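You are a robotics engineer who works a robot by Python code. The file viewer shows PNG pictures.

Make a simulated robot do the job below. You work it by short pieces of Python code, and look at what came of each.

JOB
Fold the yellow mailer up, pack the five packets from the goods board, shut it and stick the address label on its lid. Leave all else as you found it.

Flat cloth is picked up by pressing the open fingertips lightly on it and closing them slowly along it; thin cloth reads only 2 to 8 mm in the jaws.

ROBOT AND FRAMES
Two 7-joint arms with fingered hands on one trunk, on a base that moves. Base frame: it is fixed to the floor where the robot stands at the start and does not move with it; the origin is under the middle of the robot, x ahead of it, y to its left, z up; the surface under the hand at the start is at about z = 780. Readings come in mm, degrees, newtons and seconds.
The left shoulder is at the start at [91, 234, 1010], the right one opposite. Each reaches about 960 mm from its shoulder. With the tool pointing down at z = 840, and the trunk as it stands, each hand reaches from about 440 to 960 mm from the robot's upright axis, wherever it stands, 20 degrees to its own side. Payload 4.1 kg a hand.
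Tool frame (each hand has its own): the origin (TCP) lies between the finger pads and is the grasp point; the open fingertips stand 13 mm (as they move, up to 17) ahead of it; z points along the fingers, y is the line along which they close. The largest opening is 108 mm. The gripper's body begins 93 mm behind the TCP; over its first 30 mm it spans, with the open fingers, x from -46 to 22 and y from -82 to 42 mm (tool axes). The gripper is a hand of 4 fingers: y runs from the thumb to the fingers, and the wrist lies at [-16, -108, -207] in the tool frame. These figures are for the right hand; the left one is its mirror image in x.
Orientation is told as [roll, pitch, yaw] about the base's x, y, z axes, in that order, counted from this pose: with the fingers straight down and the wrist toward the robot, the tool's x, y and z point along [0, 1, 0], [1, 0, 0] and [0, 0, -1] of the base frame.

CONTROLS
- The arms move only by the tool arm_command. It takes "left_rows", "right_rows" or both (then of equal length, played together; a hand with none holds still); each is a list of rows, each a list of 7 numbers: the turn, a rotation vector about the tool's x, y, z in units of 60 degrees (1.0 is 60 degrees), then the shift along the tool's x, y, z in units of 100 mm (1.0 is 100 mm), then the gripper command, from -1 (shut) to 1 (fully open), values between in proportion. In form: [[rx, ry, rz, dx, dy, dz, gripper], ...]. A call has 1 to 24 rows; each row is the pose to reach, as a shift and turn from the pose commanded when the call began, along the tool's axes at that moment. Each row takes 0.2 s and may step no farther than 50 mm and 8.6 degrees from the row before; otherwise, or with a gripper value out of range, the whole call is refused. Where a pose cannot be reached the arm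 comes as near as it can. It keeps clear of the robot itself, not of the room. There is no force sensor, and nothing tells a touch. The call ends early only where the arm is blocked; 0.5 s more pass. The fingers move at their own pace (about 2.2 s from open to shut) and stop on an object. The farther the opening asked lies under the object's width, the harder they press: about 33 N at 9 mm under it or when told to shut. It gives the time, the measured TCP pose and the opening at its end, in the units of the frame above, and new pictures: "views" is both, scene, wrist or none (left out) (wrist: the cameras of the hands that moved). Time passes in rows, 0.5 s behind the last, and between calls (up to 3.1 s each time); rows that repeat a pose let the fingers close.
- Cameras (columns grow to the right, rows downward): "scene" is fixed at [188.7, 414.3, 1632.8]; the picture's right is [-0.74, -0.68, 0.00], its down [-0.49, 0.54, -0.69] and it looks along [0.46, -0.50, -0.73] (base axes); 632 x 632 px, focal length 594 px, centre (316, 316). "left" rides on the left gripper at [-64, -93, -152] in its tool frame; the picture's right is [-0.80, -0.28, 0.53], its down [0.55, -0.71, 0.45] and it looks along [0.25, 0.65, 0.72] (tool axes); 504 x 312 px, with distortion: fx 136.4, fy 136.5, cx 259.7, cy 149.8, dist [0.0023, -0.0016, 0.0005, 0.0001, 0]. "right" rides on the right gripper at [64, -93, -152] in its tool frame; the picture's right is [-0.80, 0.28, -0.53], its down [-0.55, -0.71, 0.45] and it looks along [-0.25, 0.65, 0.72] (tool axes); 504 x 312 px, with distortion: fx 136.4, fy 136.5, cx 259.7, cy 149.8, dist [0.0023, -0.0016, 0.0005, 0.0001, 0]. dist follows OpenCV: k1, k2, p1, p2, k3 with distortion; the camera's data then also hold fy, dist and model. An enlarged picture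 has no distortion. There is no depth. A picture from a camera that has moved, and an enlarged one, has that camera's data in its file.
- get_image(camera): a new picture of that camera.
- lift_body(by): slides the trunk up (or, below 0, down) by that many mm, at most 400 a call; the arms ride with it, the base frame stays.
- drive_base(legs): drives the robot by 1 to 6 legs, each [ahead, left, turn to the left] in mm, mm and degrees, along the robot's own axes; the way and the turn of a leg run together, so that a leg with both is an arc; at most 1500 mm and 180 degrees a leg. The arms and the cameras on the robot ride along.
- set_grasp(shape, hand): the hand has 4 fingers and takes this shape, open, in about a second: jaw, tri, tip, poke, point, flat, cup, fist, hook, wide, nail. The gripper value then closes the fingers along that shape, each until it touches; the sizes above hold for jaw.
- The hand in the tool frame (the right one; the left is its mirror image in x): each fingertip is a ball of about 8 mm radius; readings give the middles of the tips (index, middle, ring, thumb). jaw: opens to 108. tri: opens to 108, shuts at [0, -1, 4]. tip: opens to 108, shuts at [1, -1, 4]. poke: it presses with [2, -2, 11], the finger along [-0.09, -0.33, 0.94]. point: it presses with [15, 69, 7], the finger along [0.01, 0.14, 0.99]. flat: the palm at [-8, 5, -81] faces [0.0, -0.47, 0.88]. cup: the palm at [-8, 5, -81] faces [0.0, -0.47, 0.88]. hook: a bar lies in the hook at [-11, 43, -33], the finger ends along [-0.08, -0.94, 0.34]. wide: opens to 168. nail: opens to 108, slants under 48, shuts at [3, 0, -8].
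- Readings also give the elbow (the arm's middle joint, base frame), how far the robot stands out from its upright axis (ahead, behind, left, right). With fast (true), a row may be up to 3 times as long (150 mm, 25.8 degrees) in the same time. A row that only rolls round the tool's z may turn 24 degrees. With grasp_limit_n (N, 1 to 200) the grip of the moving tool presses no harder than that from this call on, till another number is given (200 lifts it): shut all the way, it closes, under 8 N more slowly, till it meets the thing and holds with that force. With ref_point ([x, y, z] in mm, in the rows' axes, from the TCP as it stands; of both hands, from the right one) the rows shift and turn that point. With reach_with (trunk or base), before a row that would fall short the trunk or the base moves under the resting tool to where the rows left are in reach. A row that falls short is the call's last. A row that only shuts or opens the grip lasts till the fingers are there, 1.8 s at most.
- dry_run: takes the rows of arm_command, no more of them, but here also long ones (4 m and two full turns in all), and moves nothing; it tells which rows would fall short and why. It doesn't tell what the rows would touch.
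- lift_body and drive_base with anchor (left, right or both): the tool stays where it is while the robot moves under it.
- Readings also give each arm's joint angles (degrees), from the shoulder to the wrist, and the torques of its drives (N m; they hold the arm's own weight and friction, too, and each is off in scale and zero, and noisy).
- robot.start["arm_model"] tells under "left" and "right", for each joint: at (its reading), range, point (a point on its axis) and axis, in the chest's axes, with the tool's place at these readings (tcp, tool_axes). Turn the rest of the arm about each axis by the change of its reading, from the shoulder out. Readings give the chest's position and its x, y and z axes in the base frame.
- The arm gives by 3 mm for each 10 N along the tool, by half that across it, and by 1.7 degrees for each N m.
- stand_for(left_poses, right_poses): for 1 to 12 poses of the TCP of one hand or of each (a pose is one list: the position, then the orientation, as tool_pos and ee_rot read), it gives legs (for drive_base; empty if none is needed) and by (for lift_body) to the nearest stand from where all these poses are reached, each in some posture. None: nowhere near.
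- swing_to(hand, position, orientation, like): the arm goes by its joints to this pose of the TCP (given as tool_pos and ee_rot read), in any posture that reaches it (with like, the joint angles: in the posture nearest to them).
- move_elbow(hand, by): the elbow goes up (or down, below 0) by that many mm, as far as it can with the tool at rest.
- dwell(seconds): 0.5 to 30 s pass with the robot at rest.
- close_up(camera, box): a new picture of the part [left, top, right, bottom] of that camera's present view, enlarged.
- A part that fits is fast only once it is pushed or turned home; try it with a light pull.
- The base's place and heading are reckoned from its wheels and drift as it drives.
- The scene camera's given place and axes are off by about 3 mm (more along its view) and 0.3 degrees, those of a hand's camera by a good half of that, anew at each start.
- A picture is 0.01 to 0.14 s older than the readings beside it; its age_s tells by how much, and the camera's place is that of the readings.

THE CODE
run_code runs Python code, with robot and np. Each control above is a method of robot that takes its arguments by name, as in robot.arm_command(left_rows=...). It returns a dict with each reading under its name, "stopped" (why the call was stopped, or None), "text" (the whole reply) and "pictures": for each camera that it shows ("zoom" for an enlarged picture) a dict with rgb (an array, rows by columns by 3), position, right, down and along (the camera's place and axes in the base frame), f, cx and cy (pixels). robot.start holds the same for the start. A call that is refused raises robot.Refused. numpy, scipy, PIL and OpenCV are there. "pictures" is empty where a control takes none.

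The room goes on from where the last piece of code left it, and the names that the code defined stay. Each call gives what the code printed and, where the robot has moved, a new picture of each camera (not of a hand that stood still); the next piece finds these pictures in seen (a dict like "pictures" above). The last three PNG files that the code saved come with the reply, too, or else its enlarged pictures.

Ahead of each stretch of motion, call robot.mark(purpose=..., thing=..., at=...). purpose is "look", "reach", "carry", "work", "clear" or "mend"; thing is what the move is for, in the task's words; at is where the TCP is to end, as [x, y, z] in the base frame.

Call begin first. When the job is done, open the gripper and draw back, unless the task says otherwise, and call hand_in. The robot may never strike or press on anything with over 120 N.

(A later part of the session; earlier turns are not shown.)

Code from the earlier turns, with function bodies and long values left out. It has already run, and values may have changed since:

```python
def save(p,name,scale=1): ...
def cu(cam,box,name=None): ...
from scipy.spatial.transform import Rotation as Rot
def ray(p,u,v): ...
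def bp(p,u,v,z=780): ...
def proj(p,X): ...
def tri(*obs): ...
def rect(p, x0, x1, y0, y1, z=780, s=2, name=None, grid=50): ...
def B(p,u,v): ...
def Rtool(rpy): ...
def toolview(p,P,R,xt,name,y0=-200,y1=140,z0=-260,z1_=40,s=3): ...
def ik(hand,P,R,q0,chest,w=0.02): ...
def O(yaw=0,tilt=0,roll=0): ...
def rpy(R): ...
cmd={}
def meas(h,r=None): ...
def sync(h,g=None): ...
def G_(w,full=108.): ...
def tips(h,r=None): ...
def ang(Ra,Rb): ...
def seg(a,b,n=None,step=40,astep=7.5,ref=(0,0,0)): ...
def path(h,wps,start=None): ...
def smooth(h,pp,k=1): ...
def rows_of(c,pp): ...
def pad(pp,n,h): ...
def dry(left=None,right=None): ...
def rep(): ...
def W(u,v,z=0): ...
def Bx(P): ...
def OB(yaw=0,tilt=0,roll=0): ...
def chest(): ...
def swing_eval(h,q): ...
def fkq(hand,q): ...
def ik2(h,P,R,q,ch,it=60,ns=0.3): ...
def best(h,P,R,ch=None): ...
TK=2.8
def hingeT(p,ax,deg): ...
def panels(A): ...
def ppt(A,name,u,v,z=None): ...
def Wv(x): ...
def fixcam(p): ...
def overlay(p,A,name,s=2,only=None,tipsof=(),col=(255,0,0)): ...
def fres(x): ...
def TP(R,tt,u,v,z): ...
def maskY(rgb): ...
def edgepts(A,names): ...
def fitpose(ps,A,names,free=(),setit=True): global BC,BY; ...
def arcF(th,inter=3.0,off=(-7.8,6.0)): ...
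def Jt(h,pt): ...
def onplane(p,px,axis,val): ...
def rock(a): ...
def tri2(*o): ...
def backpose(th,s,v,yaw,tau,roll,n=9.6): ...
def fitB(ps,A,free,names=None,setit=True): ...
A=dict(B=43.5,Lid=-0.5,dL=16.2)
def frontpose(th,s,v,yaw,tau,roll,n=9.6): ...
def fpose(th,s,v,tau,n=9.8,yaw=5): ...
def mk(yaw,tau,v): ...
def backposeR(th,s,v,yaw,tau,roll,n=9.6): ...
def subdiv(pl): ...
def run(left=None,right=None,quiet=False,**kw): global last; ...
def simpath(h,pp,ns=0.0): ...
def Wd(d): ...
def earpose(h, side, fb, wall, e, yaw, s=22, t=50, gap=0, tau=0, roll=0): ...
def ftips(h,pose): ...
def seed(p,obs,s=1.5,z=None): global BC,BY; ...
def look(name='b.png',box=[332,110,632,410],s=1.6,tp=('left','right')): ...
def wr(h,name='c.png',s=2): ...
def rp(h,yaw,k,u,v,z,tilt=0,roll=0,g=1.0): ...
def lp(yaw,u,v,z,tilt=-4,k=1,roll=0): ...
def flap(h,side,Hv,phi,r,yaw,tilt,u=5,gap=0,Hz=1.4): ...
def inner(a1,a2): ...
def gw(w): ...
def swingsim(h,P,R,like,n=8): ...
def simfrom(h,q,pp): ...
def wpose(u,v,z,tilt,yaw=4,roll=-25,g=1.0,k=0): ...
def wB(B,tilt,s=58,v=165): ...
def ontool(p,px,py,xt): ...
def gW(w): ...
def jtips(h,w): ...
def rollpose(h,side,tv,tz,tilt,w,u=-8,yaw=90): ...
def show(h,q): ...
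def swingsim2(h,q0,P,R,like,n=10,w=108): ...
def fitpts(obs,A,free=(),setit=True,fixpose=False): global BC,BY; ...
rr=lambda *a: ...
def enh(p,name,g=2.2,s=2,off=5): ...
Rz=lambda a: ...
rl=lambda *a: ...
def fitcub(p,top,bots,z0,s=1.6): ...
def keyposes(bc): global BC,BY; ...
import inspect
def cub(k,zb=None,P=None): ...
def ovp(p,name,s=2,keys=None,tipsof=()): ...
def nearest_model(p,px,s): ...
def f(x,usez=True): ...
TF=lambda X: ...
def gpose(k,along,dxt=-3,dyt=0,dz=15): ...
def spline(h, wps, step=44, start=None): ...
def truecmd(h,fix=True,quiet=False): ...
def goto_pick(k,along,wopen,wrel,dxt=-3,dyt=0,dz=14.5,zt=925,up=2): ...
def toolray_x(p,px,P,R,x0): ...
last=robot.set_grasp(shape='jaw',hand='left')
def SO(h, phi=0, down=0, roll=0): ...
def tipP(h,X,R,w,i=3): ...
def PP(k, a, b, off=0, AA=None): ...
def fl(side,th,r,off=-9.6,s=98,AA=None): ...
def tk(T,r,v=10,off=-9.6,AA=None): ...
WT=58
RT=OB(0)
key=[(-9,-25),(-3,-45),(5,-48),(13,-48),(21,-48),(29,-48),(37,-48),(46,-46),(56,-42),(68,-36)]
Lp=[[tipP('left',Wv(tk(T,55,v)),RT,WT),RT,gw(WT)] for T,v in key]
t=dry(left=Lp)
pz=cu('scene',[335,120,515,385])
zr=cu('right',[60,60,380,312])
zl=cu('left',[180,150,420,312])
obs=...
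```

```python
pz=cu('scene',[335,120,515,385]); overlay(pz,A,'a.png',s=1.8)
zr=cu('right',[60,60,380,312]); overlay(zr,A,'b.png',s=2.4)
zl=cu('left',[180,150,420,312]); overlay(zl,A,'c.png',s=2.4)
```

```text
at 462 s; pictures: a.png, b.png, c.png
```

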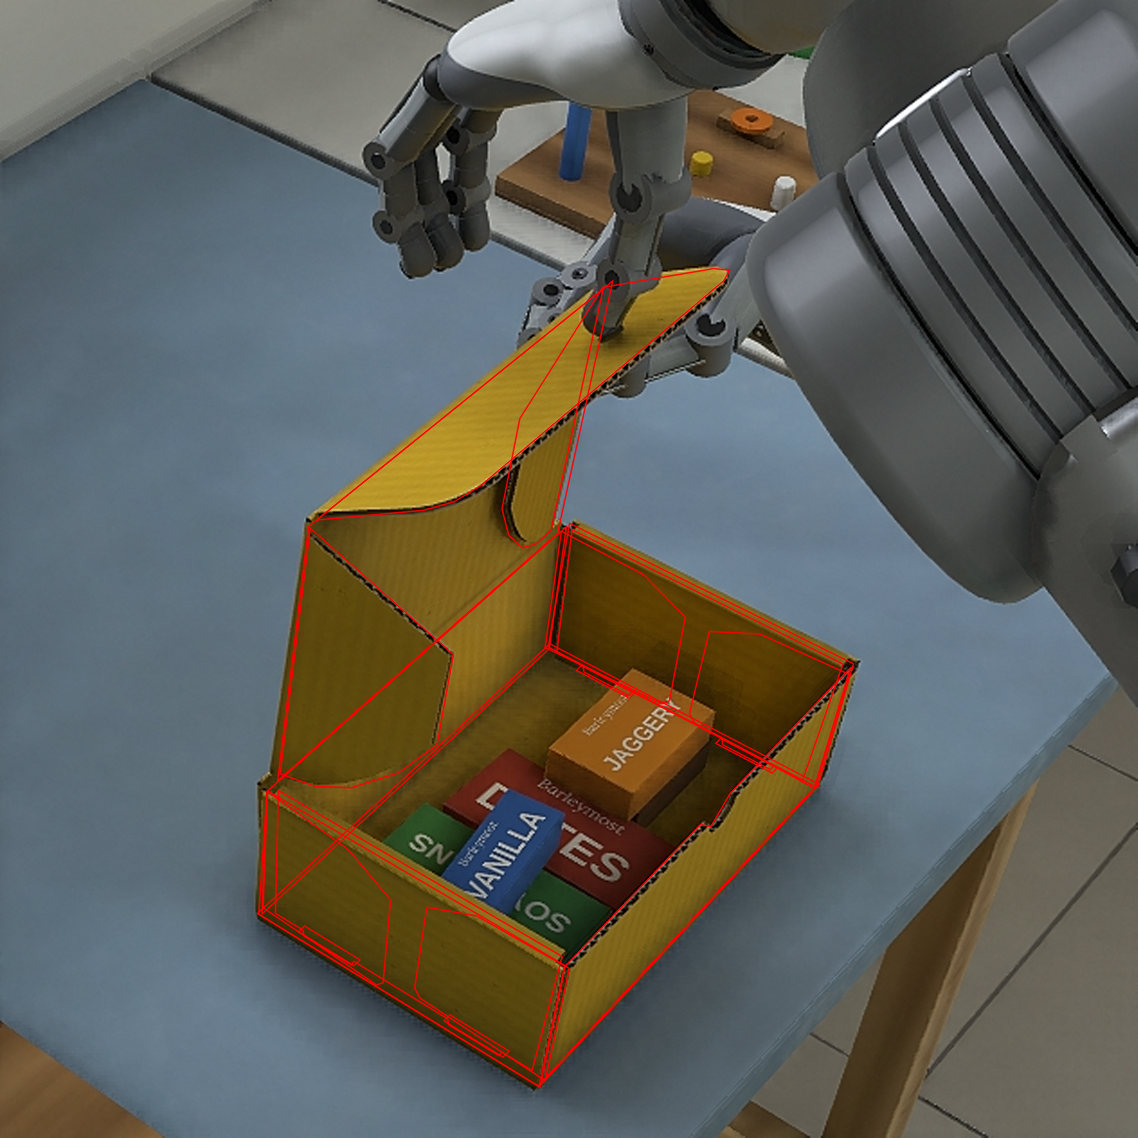

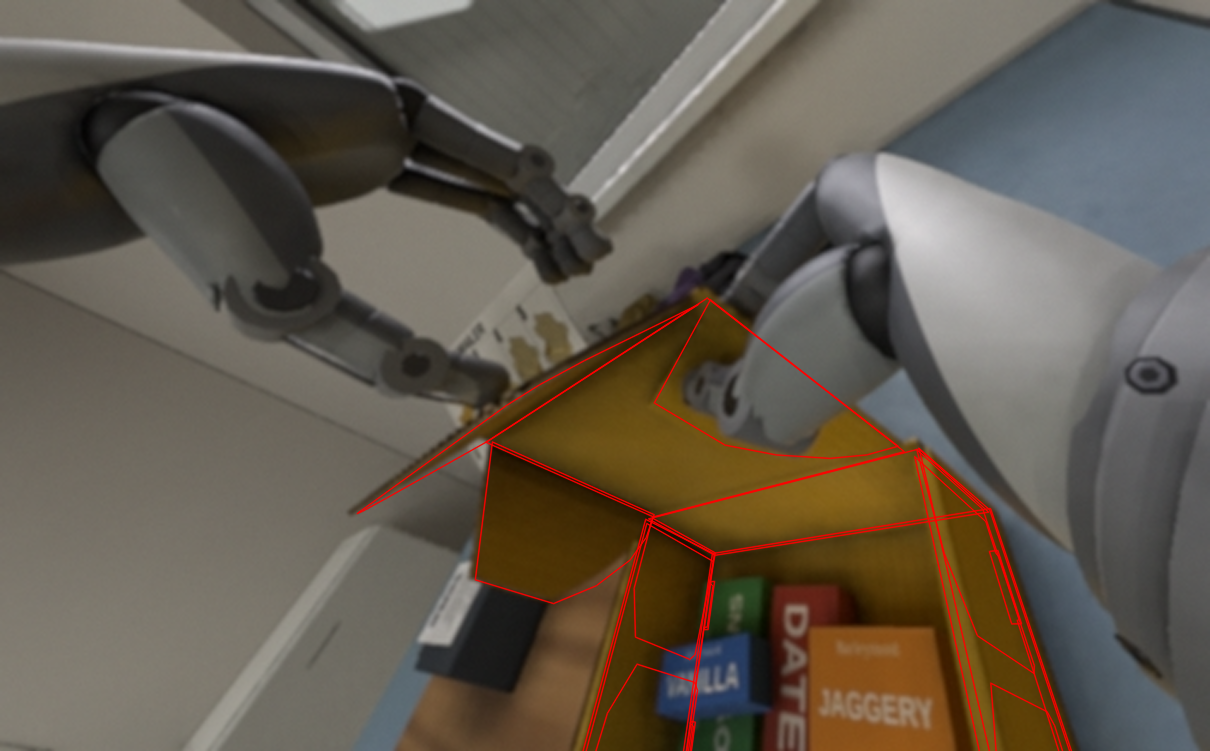

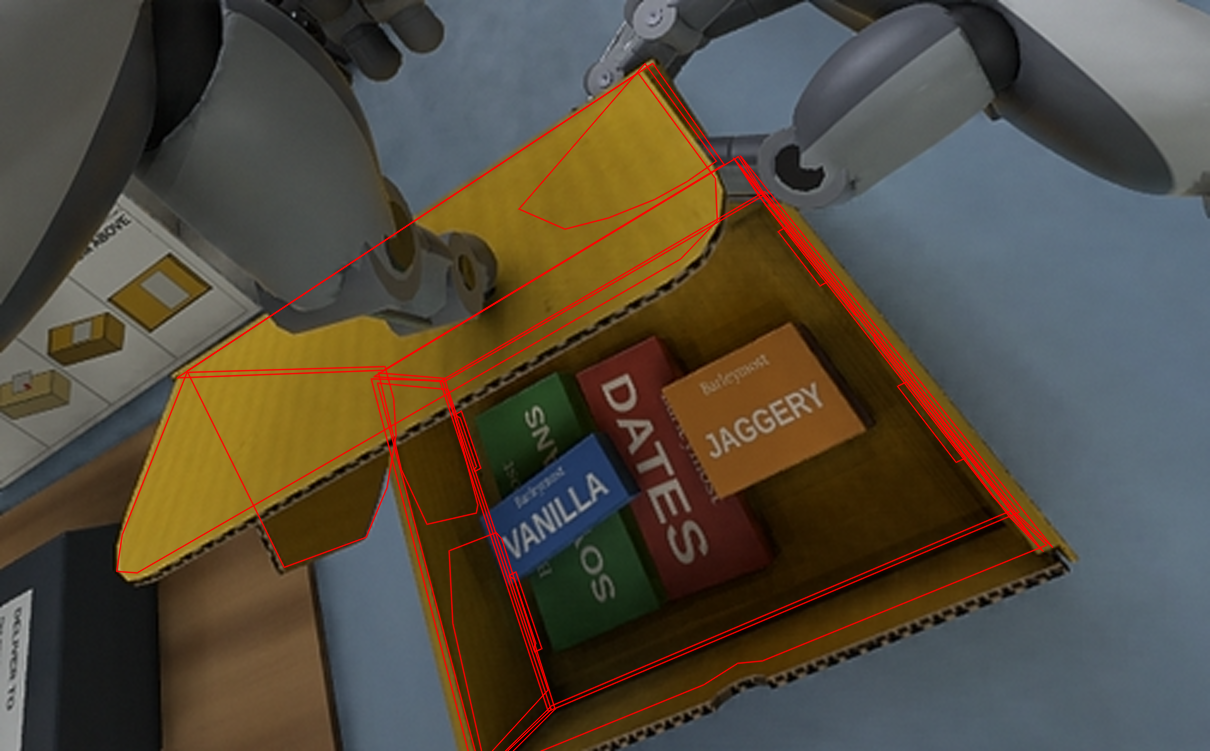

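```python
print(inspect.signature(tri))
def tri2(*os_):
    M=np.zeros((3,3)); b=np.zeros(3); rs=[]
    for p_,px,s in os_:
        o,d=ray(fixcam(p_),px[0]/s,px[1]/s); d=d/np.linalg.norm(d); Q=np.eye(3)-np.outer(d,d); M+=Q; b+=Q@o; rs.append((o,Q))
    X=np.linalg.solve(M,b); return X,[round(float(np.linalg.norm(Q@(X-o))),1) for o,Q in rs]
for n,a_,b_ in [('F right top',(853,668),(1068,566)),('notch left',(706,826),(722,703)),('notch right',(735,792),(790,684)),('jag front right',(714,718),(866,432)),('ridge front right',(858,660),(1078,558))]:
    X,e=tri2((pz,a_,1.8),(zl,b_,2.4)); print(n,Bx(X).round(1),e)
print(PP('F',-152,-115),zl['f'],Bx(zl['position']))
```

```text
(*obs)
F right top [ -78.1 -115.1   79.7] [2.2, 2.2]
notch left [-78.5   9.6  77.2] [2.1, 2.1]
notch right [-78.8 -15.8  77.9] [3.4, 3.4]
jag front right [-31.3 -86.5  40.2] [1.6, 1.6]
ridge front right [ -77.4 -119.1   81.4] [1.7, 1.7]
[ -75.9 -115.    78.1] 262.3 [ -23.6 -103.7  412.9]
at 462 s; pictures: none, as the robot has not moved
```

```python
def rotlid(Pq,Rq,d):
    H=Wv(PP('Lid',153,0)); ax=Wd([0,-1,0]); Q=Rot.from_rotvec(np.radians(d)*ax).as_matrix()
    return H+Q@(Pq-H),Q@Rq
def lidco(X,AA):
    T=np.linalg.inv(panels(AA)['Lid'][0]); Y=np.c_[Bx(X),np.ones(len(X))]@T.T
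    return np.c_[Y[:,0]-153,Y[:,1],TK/2-Y[:,2]]   # s, v, distance outside
def lpose(Lid,T,r,v,tilt,w):
    a=dict(A); a['Lid']=Lid; R_=OB(0,tilt); P_=tipP('left',Wv(tk(T,r,v,AA=a)),R_,w); a['T']=T
    return [P_,R_,gw(w)],a
PRm,RRm=meas('right'); PR0=cmd['right'][0]+(PRm-cmd['right'][0])*0.8; RR0=cmd['right'][1]
keys=[(5,64,49,-38),(8,74,48,-34),(12,84,47,-30),(16,92,46,-26),(20,98,45,-22),(24,102,45,-18),(28,105,45,-14),(32,106,45,-10),(36,107,45,-7),(40,107,45,-5),(44,107,45,-5)]
Lp=[];Rp=[]
for Ld,T,r_,v in keys:
    l,a=lpose(Ld,T,r_,v,0,WT); Lp.append(l); Pq,Rq=rotlid(PR0,RR0,Ld-A['Lid']); Rp.append([Pq,Rq,-1])
    TL=l[0]+jtips('left',WT)@l[1].T; TR=Pq+np.array(last['right_fingertips'])@Rq.T
    print(Ld,Bx(l[0]).round(0),lidco(TL[:3],a).round(0).tolist(),'R',Bx(TR[[0,3]]).round(0).tolist(),'min',np.linalg.norm(TL[:,None]-TR[None],axis=2).min().round(0),'Rwrist',Bx(Pq+Rq@[-16,-108,-207]).round(0))
print(simpath('right',Rp)[::2]); print(simpath('left',Lp)[::2])
t=dry(left=Lp,right=Rp)
```

```text
5 [ 64. -41. 252.] [[168.0, -50.0, 33.0], [168.0, -31.0, 33.0], [172.0, -13.0, 34.0]] R [[77.0, -75.0, 199.0], [60.0, -75.0, 188.0]] min 59.0 Rwrist [ -70. -261.  207.]
8 [ 52. -37. 242.] [[156.0, -46.0, 29.0], [156.0, -27.0, 29.0], [160.0, -9.0, 30.0]] R [[71.0, -75.0, 199.0], [55.0, -75.0, 187.0]] min 51.0 Rwrist [ -76. -261.  199.]
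12 [ 40. -33. 229.] [[143.0, -42.0, 26.0], [143.0, -23.0, 26.0], [147.0, -5.0, 27.0]] R [[63.0, -75.0, 199.0], [47.0, -75.0, 185.0]] min 44.0 Rwrist [ -84. -261.  188.]
16 [ 31. -29. 217.] [[132.0, -38.0, 24.0], [132.0, -19.0, 24.0], [135.0, -1.0, 25.0]] R [[54.0, -75.0, 197.0], [40.0, -75.0, 183.0]] min 42.0 Rwrist [ -92. -261.  177.]
20 [ 24. -25. 206.] [[122.0, -34.0, 23.0], [122.0, -15.0, 23.0], [126.0, 3.0, 24.0]] R [[46.0, -75.0, 195.0], [33.0, -75.0, 180.0]] min 43.0 Rwrist [ -98. -261.  165.]
24 [ 17. -21. 197.] [[114.0, -30.0, 21.0], [114.0, -11.0, 21.0], [118.0, 7.0, 23.0]] R [[38.0, -75.0, 193.0], [26.0, -75.0, 177.0]] min 47.0 Rwrist [-104. -261.  152.]
28 [ 10. -17. 187.] [[107.0, -26.0, 19.0], [107.0, -7.0, 19.0], [111.0, 11.0, 21.0]] R [[30.0, -75.0, 190.0], [19.0, -75.0, 173.0]] min 51.0 Rwrist [-108. -261.  139.]
32 [  3. -13. 179.] [[102.0, -22.0, 16.0], [102.0, -3.0, 17.0], [105.0, 15.0, 19.0]] R [[23.0, -75.0, 186.0], [13.0, -75.0, 169.0]] min 56.0 Rwrist [-112. -261.  126.]
36 [ -3. -10. 171.] [[97.0, -19.0, 14.0], [97.0, -0.0, 14.0], [100.0, 18.0, 16.0]] R [[15.0, -75.0, 182.0], [7.0, -75.0, 164.0]] min 59.0 Rwrist [-115. -261.  113.]
40 [ -9.  -8. 162.] [[93.0, -17.0, 10.0], [93.0, 2.0, 11.0], [96.0, 20.0, 13.0]] R [[8.0, -75.0, 178.0], [1.0, -75.0, 159.0]] min 62.0 Rwrist [-117. -261.  100.]
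44 [-14.  -8. 153.] [[89.0, -17.0, 7.0], [89.0, 2.0, 7.0], [92.0, 20.0, 10.0]] R [[2.0, -75.0, 173.0], [-4.0, -75.0, 153.0]] min 62.0 Rwrist [-118. -261.   86.]
[[  38.   54.  -37.  104.   65.  -16.   84.    0.  225. -721.  949.]
 [  34.   53.  -36.  105.   61.  -10.   80.    0.  211. -721.  931.]
 [  31.   53.  -36.  106.   59.   -2.   76.    0.  196. -722.  919.]
 [  29.   53.  -38.  106.   56.    7.   71.    0.  187. -725.  913.]
 [  28.   53.  -41.  104.   53.   17.   68.    0.  181. -726.  909.]
 [  27.   52.  -45.  102.   49.   28.   65.    0.  179. -723.  903.]]
[[ 122.   19. -109.   79.   90.  -59.   90.    0.  347.  -52. 1318.]
 [ 122.   21. -111.   87.   86.  -57.   98.    0.  346.  -40. 1324.]
 [ 122.   22. -112.   93.   83.  -56.  103.    0.  347.  -32. 1325.]
 [ 122.   23. -113.   97.   79.  -55.  108.    0.  349.  -26. 1324.]
 [ 121.   23. -115.  101.   76.  -55.  112.    0.  351.  -21. 1321.]
 [ 120.   23. -115.  103.   73.  -55.  116.    0.  354.  -21. 1316.]]
every row is in reach
left fingertips at the last pose, as now bent (base frame): [[607.0, -312.0, 929.0], [606.0, -295.0, 929.0], [606.0, -276.0, 933.0], [531.0, -304.0, 930.0]]
right fingertips at the last pose, as now bent (base frame): [[593.0, -374.0, 949.0], [602.0, -374.0, 939.0], [614.0, -383.0, 927.0], [583.0, -372.0, 934.0]]
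at 462 s; pictures: scene
```

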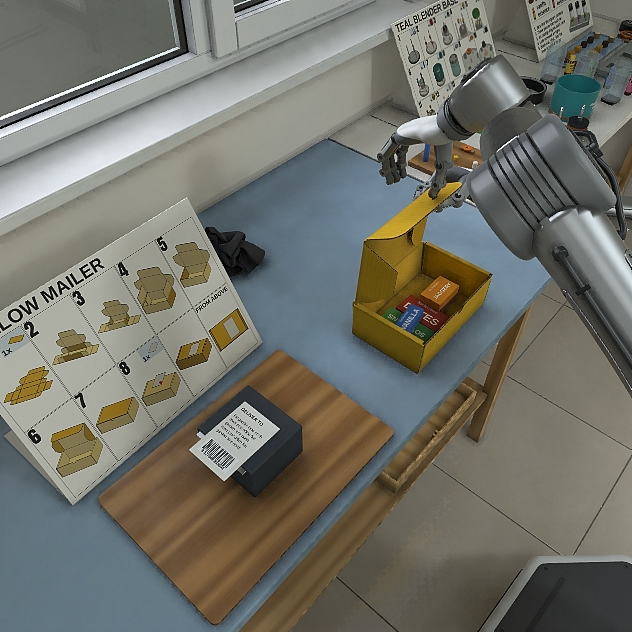

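```python
keys=keys[:-1]
Lp=[];Rp=[]
tipmid=np.array([-5,-9,3.])
for Ld,T,r_,v in keys:
    l,a=lpose(Ld,T,r_,v,0,WT); Lp.append(l); Pq,Rq=rotlid(PR0,RR0,Ld-A['Lid']); _,R2=rotlid(PR0,RR0,(Ld-A['Lid'])*0.86)
    Rp.append([Pq+Rq@tipmid-R2@tipmid,R2,-1])
print(Bx(Rp[-1][0]+Rp[-1][1]@[-16,-108,-207]))
robot.mark(purpose='work',thing='lid of the mailer',at=Lp[-1][0].round(0).tolist())
run(left=Lp[:5],right=Rp[:5])
A.update(Lid=20,T=98)
pz=cu('scene',[335,150,515,385]); overlay(pz,A,'a.png',s=1.8,tipsof=['left','right'])
zr=cu('right',[100,100,380,312]); overlay(zr,A,'b.png',s=2.4,tipsof=['left','right'])
```

```text
[-121.7 -260.9  111.1]
t 463.3
  left [ 607.8 -320.3  987.7] [0.  0.3 3.1] err [-1.5  1.2  1.8] 0.3 w 63.1 q [ 122.   23. -112.   93.   83.  -56.  104.] elb [ 343.  -29. 1332.]
     tips tool [[-7.7, 35.9, 3.8], [8.8, 35.8, 3.7], [28.6, 37.3, 0.3], [3.6, -40.3, 3.0]]
  right [ 637.3 -376.1  968. ] [ 83.  -13.8  -9.5] err [-1.1 -0.5  2. ] 0.3 w 0.4 q [ 31.  52. -35. 106.  59.  -6.  76.] elb [ 189. -716.  919.]
     tips tool [[8.0, 0.0, 4.3], [-10.0, -0.2, 4.7], [-27.1, 2.3, -2.1], [-0.3, -18.0, 2.2]]
at 463 s; pictures: scene, right, left, a.png, b.png
```

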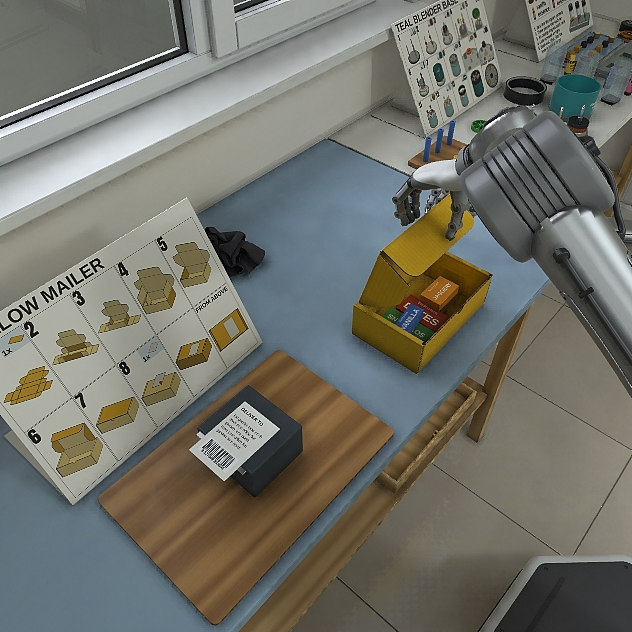

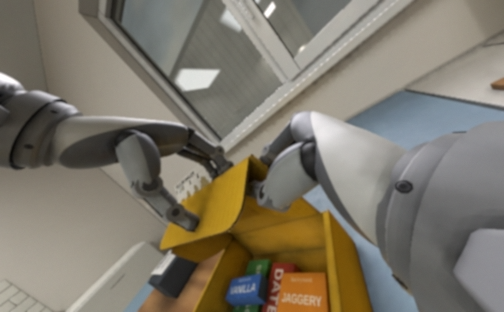

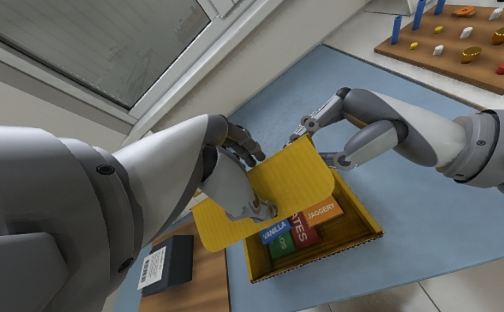

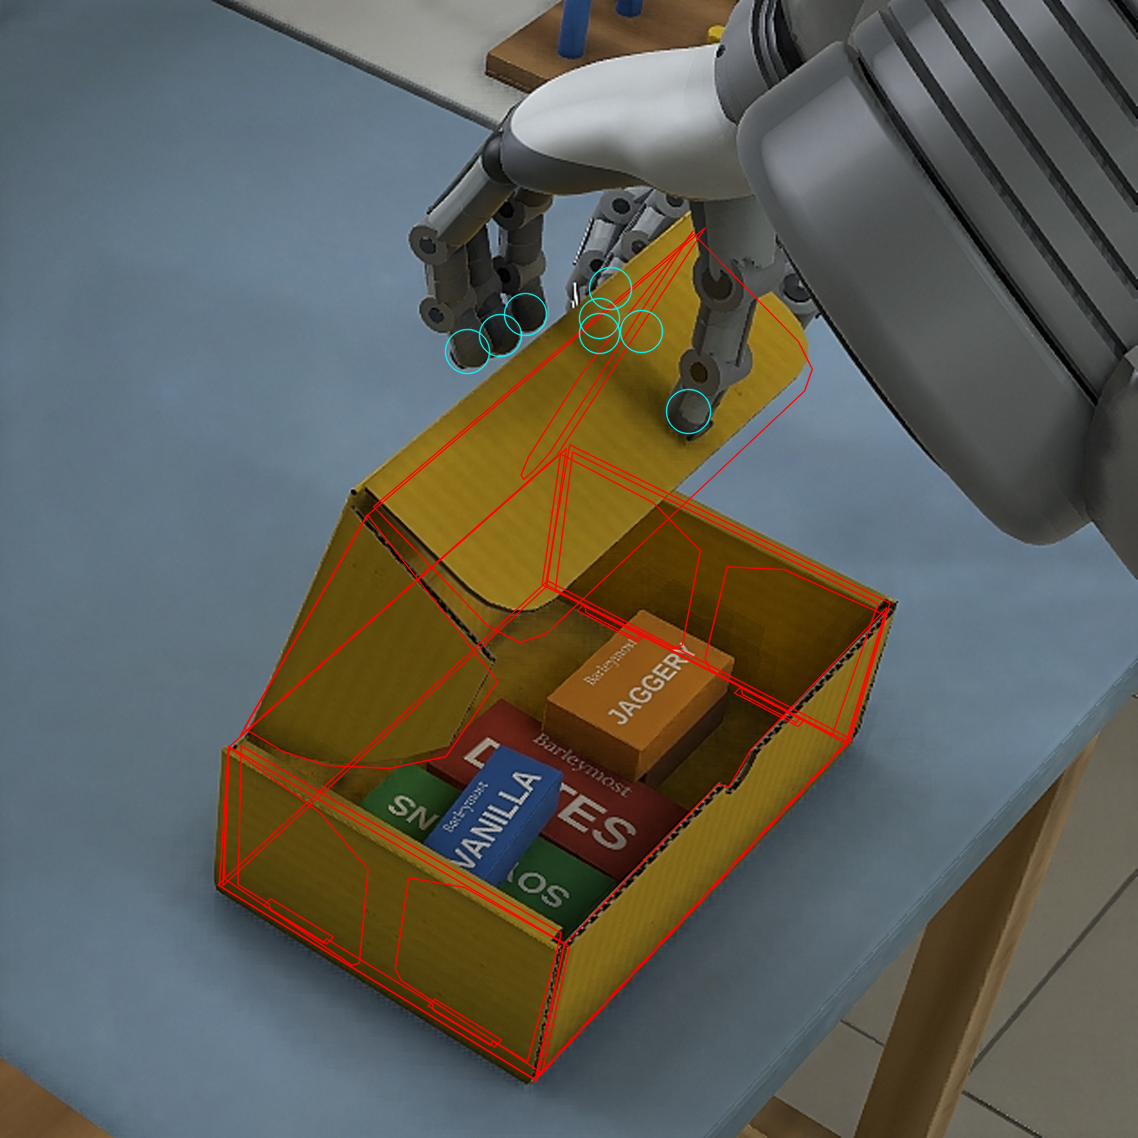

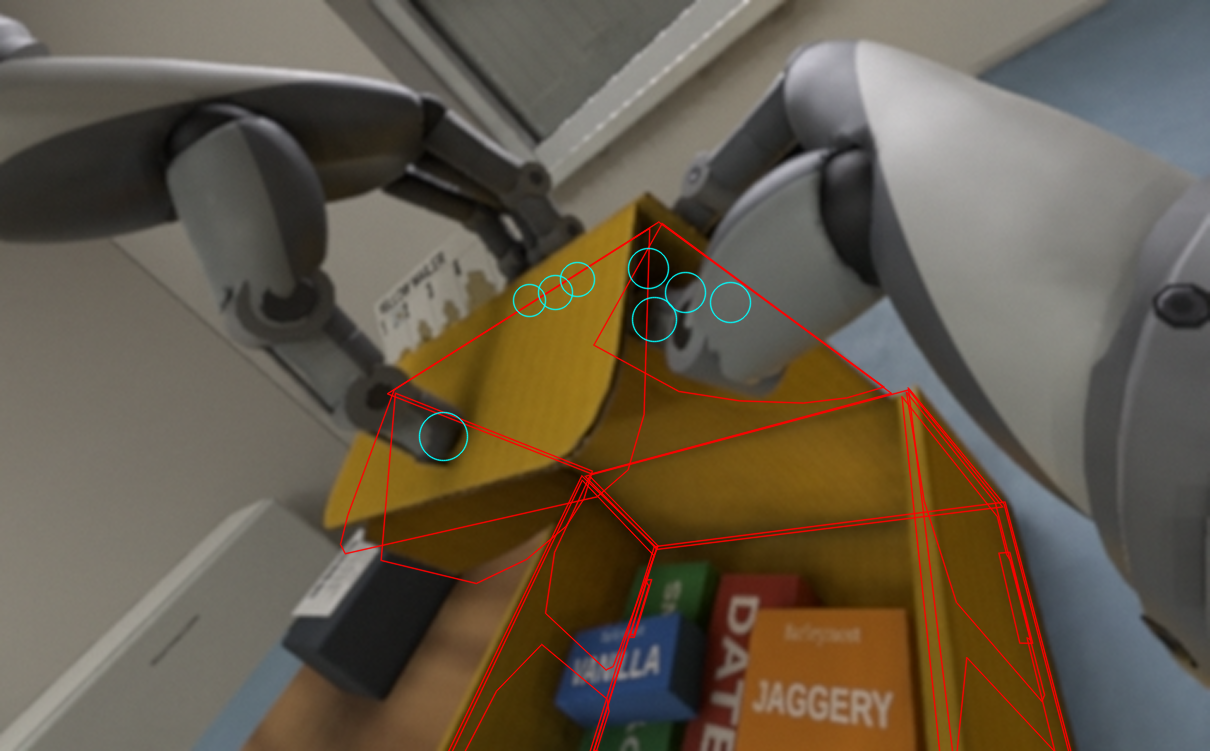

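```python
pz=cu('scene',[335,150,515,385]); overlay(pz,A,'a.png',s=1.8,only=['zz'])
zr=cu('right',[100,100,380,312]); overlay(zr,A,'b.png',s=2.4,tipsof=['left','right'])
zl=cu('left',[170,110,410,300]); overlay(zl,A,'c.png',s=2.4,tipsof=['left','right'])
```

```text
at 463 s; pictures: a.png, b.png, c.png
```

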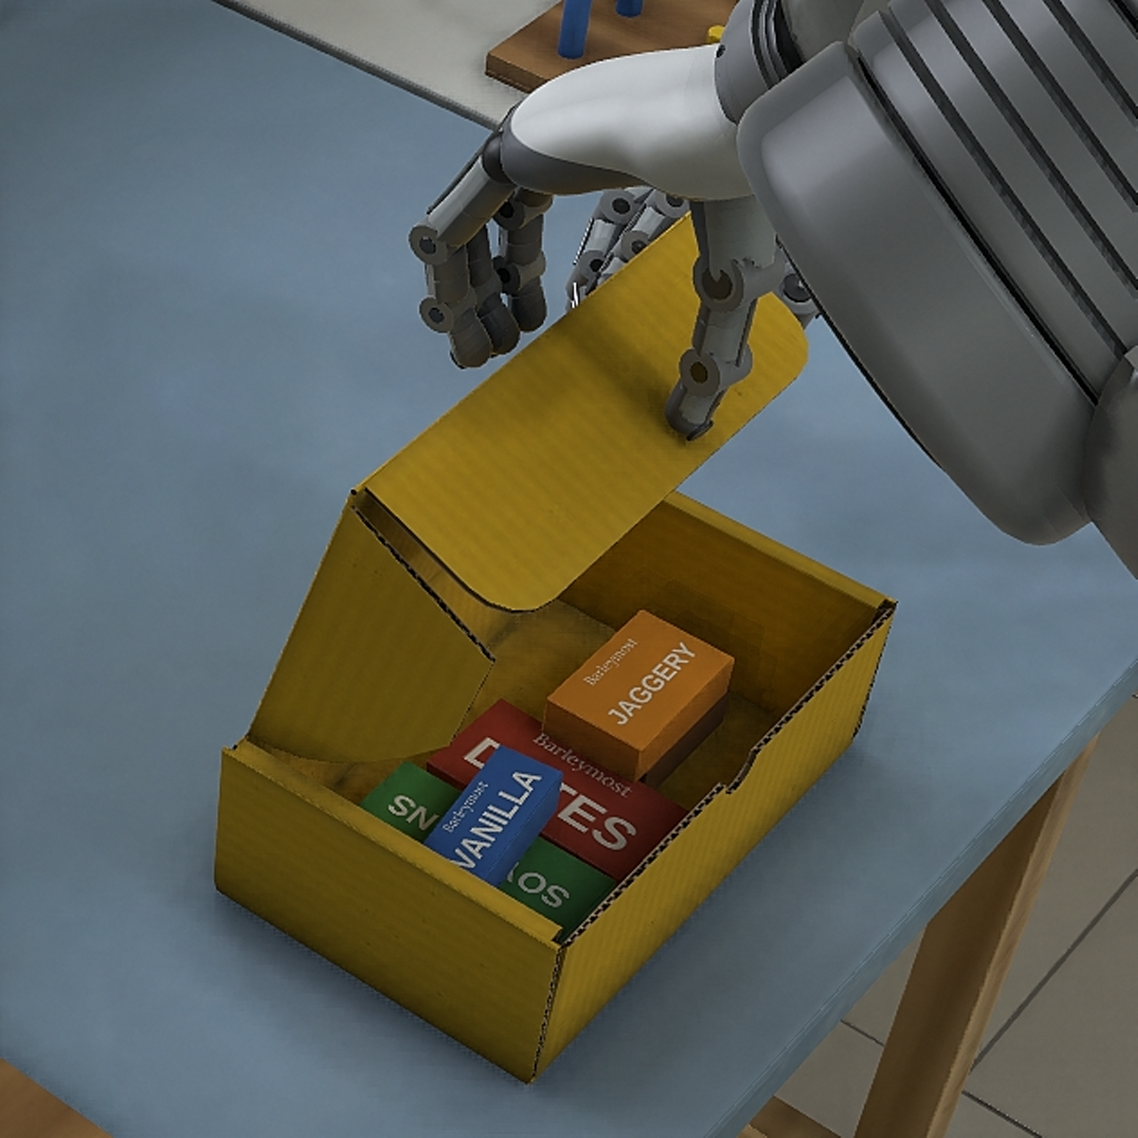

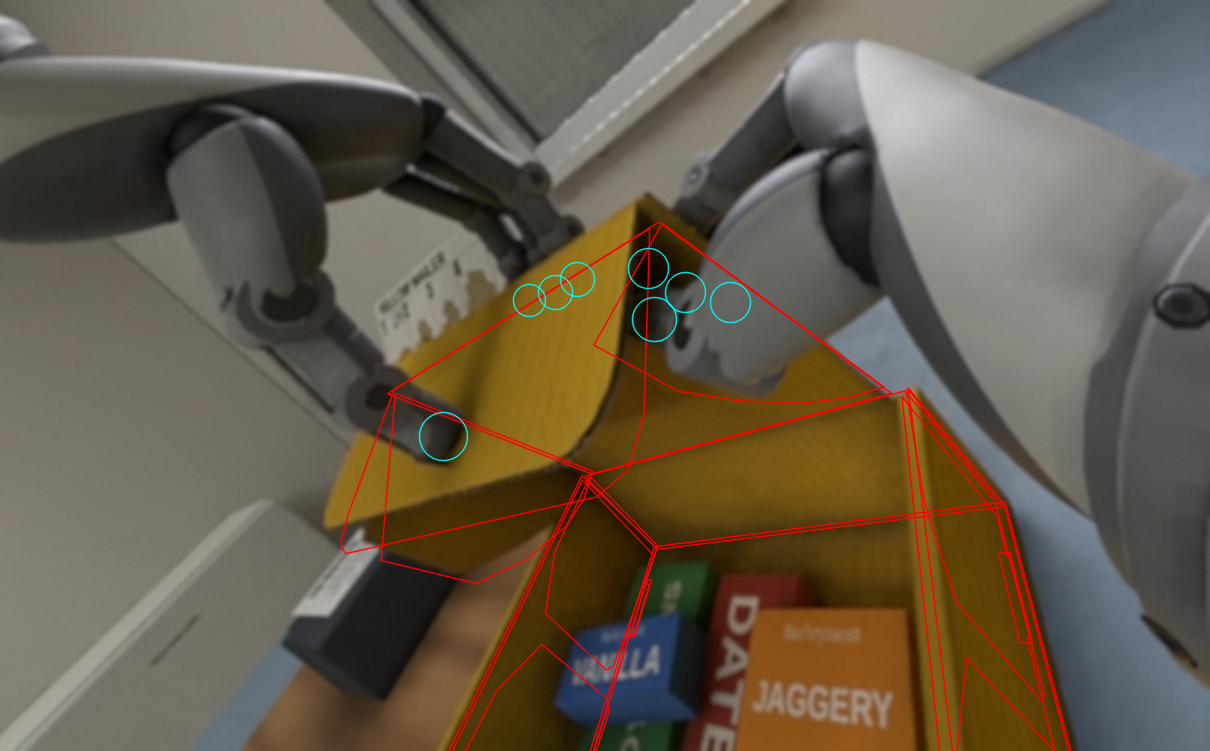

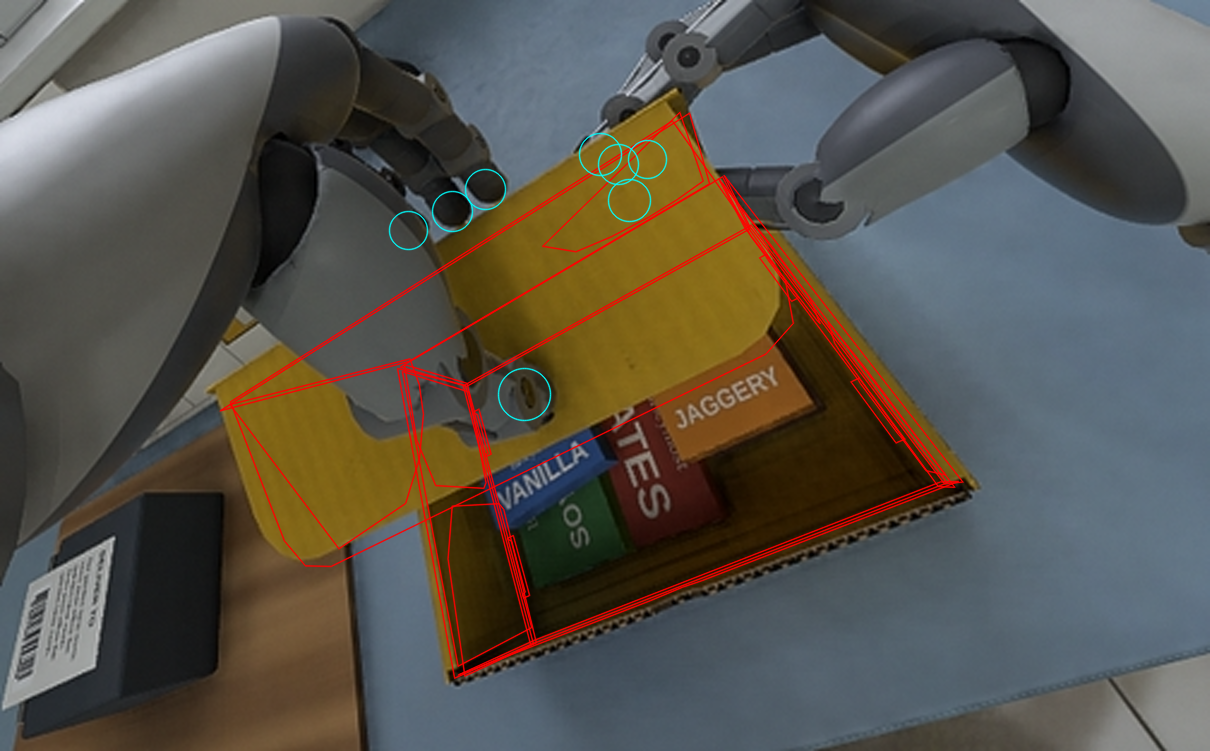

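```python
obs=[(pz,'F',(-152,115),(562,945),1.8),(pz,'F',(-152,-115),(892,607),1.8),(pz,'B',(152,115),(231,748),1.8),(pz,'Lid',(296,107.4),(353,493),1.8),
(pz,'dL',(265.3,175.2),(493,660),1.8),(pz,'dL',(215.5,175.4),(450,744),1.8),(pz,'oL',(-75,117.3,0),(531,1083),1.8),(pz,'oL',(75,117.3,0),(215,888),1.8),
(pz,'T',(364,97),(511,610),1.8),(zr,'Lid',(296,-107.4),(646,195),2.4),(zl,'Lid',(296,107.4),(208,390),2.4),(zl,'Lid',(296,-107.4),(680,89),2.4),(zl,'T',(364,97),(284,556),2.4),(zl,'T',(364,-97),(779,308),2.4)]
fitpts(obs,A,['dL','T','B','Lid'])
overlay(pz,A,'a.png',s=1.5,tipsof=['left','right'])
X=Bx(tips('left')); Ti=np.linalg.inv(panels(A)['T'][0]); print('thumb on tuck',(Ti@np.r_[X[3],1])[:3]-[296.5,0,1.4]); print(lidco(tips('left')[:3],A).round(1),lidco(tips('right'),A).round(1))
```

```text
pose [ 584.2 -297.9    2.5] {'dL': 96.2, 'T': 97.1, 'B': 92.0, 'Lid': 12.0}
[[1.0, 0.2], [-0.5, 1.0], [1.2, 0.4], [-1.4, 0.6], [-0.1, 0.0], [-0.1, -0.3], [-0.3, 0.3], [-0.3, -0.5], [0.8, 1.4], [4.4, 1.9], [2.4, -0.8], [-1.2, 0.6], [-0.4, -0.2], [1.1, -0.7]]
thumb on tuck [ 56.9 -20.2  -7.7]
[[124.6 -30.8  16.4]
 [124.7 -14.3  16.1]
 [127.7   5.5  18.2]] [[118.6 -75.    5. ]
 [100.8 -77.6   4.3]
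 [ 85.2 -87.6   4.8]
 [110.8 -74.8 -13.3]]
at 463 s; pictures: a.png
```

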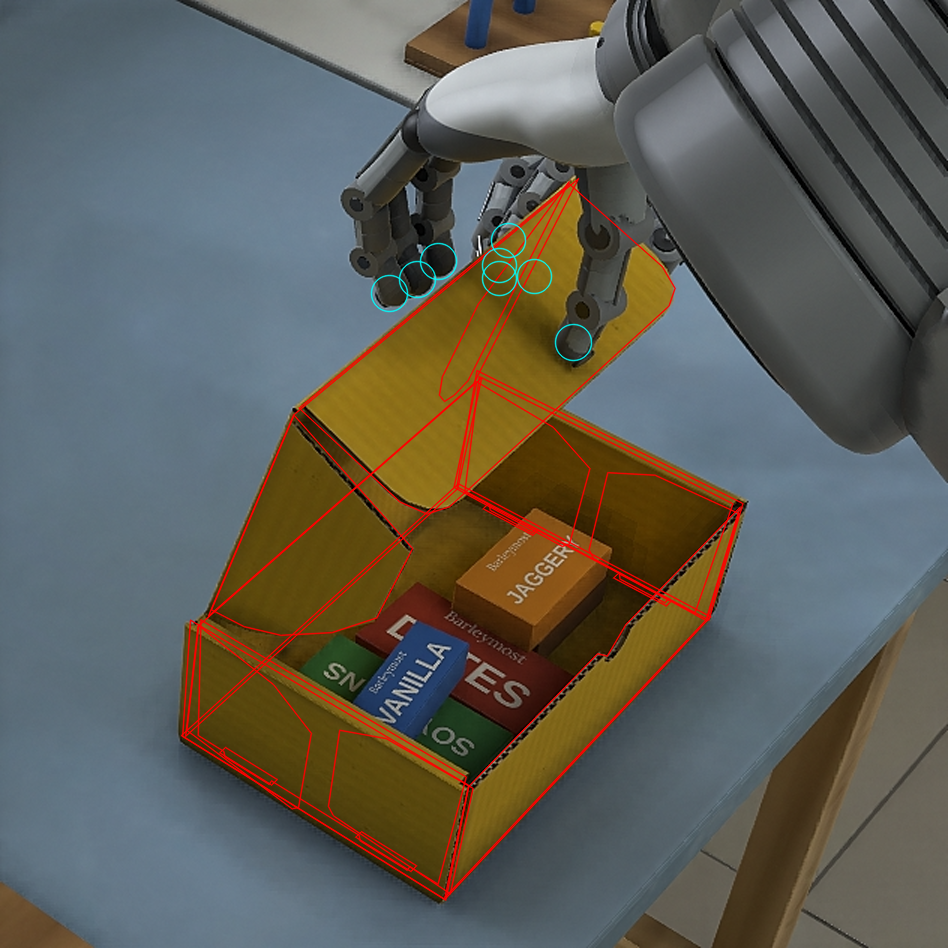

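```python
PRm,RRm=meas('right'); PR0=cmd['right'][0]+(PRm-cmd['right'][0])*0.5; RR0=cmd['right'][1]
keys=[(16,100,54,-18),(20,102,52,-15),(24,104,50,-12),(28,105,48,-9),(32,106,47,-7),(36,106,46,-5),(39,106,46,-5)]
Lp=[];Rp=[]
for Ld,T,r_,v in keys:
    l,a=lpose(Ld,T,r_,v,0,WT+2); l[2]=gw(WT); Lp.append(l); Pq,Rq=rotlid(PR0,RR0,Ld-A['Lid']); _,R2=rotlid(PR0,RR0,(Ld-A['Lid'])*0.72)
    Rp.append([Pq+Rq@tipmid-R2@tipmid,R2,-1])
    TL=l[0]+jtips('left',WT)@l[1].T; print(Ld,Bx(l[0]).round(0),lidco(TL[:3],a).round(0).tolist(),Bx(Rp[-1][0]+Rp[-1][1]@[-16,-108,-207]).round(0))
t=dry(left=Lp,right=Rp); assert 'every row' in t
run(left=Lp,right=Rp)
A.update(Lid=39,T=106)
pz=cu('scene',[335,190,515,385]); overlay(pz,A,'a.png',s=1.8,tipsof=['left','right'])
zr=cu('right',[100,100,380,312]); overlay(zr,A,'b.png',s=2.4,tipsof=['left','right'])
zl=cu('left',[170,110,410,300]); overlay(zl,A,'c.png',s=2.4,tipsof=['left','right'])
```

```text
16 [ 14. -21. 201.] [[119.0, -30.0, 15.0], [119.0, -11.0, 15.0], [123.0, 7.0, 17.0]] [-104. -261.  162.]
20 [  8. -18. 194.] [[113.0, -27.0, 15.0], [113.0, -8.0, 16.0], [117.0, 10.0, 17.0]] [-110. -261.  152.]
24 [  3. -15. 186.] [[107.0, -24.0, 15.0], [107.0, -5.0, 15.0], [110.0, 13.0, 17.0]] [-115. -261.  142.]
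28 [ -2. -12. 179.] [[102.0, -21.0, 15.0], [102.0, -2.0, 15.0], [105.0, 16.0, 17.0]] [-120. -261.  131.]
32 [ -7. -10. 171.] [[97.0, -19.0, 13.0], [97.0, -0.0, 13.0], [100.0, 18.0, 15.0]] [-124. -261.  120.]
36 [-13.  -8. 163.] [[93.0, -17.0, 11.0], [93.0, 2.0, 11.0], [96.0, 20.0, 13.0]] [-127. -261.  109.]
39 [-17.  -8. 157.] [[90.0, -17.0, 8.0], [90.0, 2.0, 8.0], [93.0, 20.0, 11.0]] [-129. -261.  100.]
every row is in reach
left fingertips at the last pose, as now bent (base frame): [[604.0, -313.0, 933.0], [603.0, -296.0, 933.0], [604.0, -277.0, 937.0], [528.0, -305.0, 934.0]]
right fingertips at the last pose, as now bent (base frame): [[589.0, -372.0, 952.0], [599.0, -374.0, 936.0], [608.0, -384.0, 924.0], [578.0, -373.0, 935.0]]
t 465.4
  left [ 564.5 -307.7  941.2] [-0.1 -0.1  2.5] err [-3.3 -0.7  4.9] 0.2 w 59.3 q [ 121.   24. -115.  104.   73.  -55.  116.] elb [ 347.  -16. 1324.]
     tips tool [[-8.0, 37.7, 4.4], [10.0, 38.0, 4.1], [28.6, 37.3, 0.3], [4.4, -37.9, 3.6]]
  right [ 590.1 -375.4  945.8] [ 87.6 -33.  -11.2] err [-2.3  2.5  1.3] 0.4 w 0.0 q [ 26.  53. -42. 106.  52.  19.  66.] elb [ 164. -727.  902.]
     tips tool [[8.2, -1.5, 3.5], [-9.5, 0.9, 5.0], [-27.1, 5.4, -2.4], [-0.3, -18.0, 2.2]]
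at 465 s; pictures: scene, right, left, a.png, b.png, c.png
```

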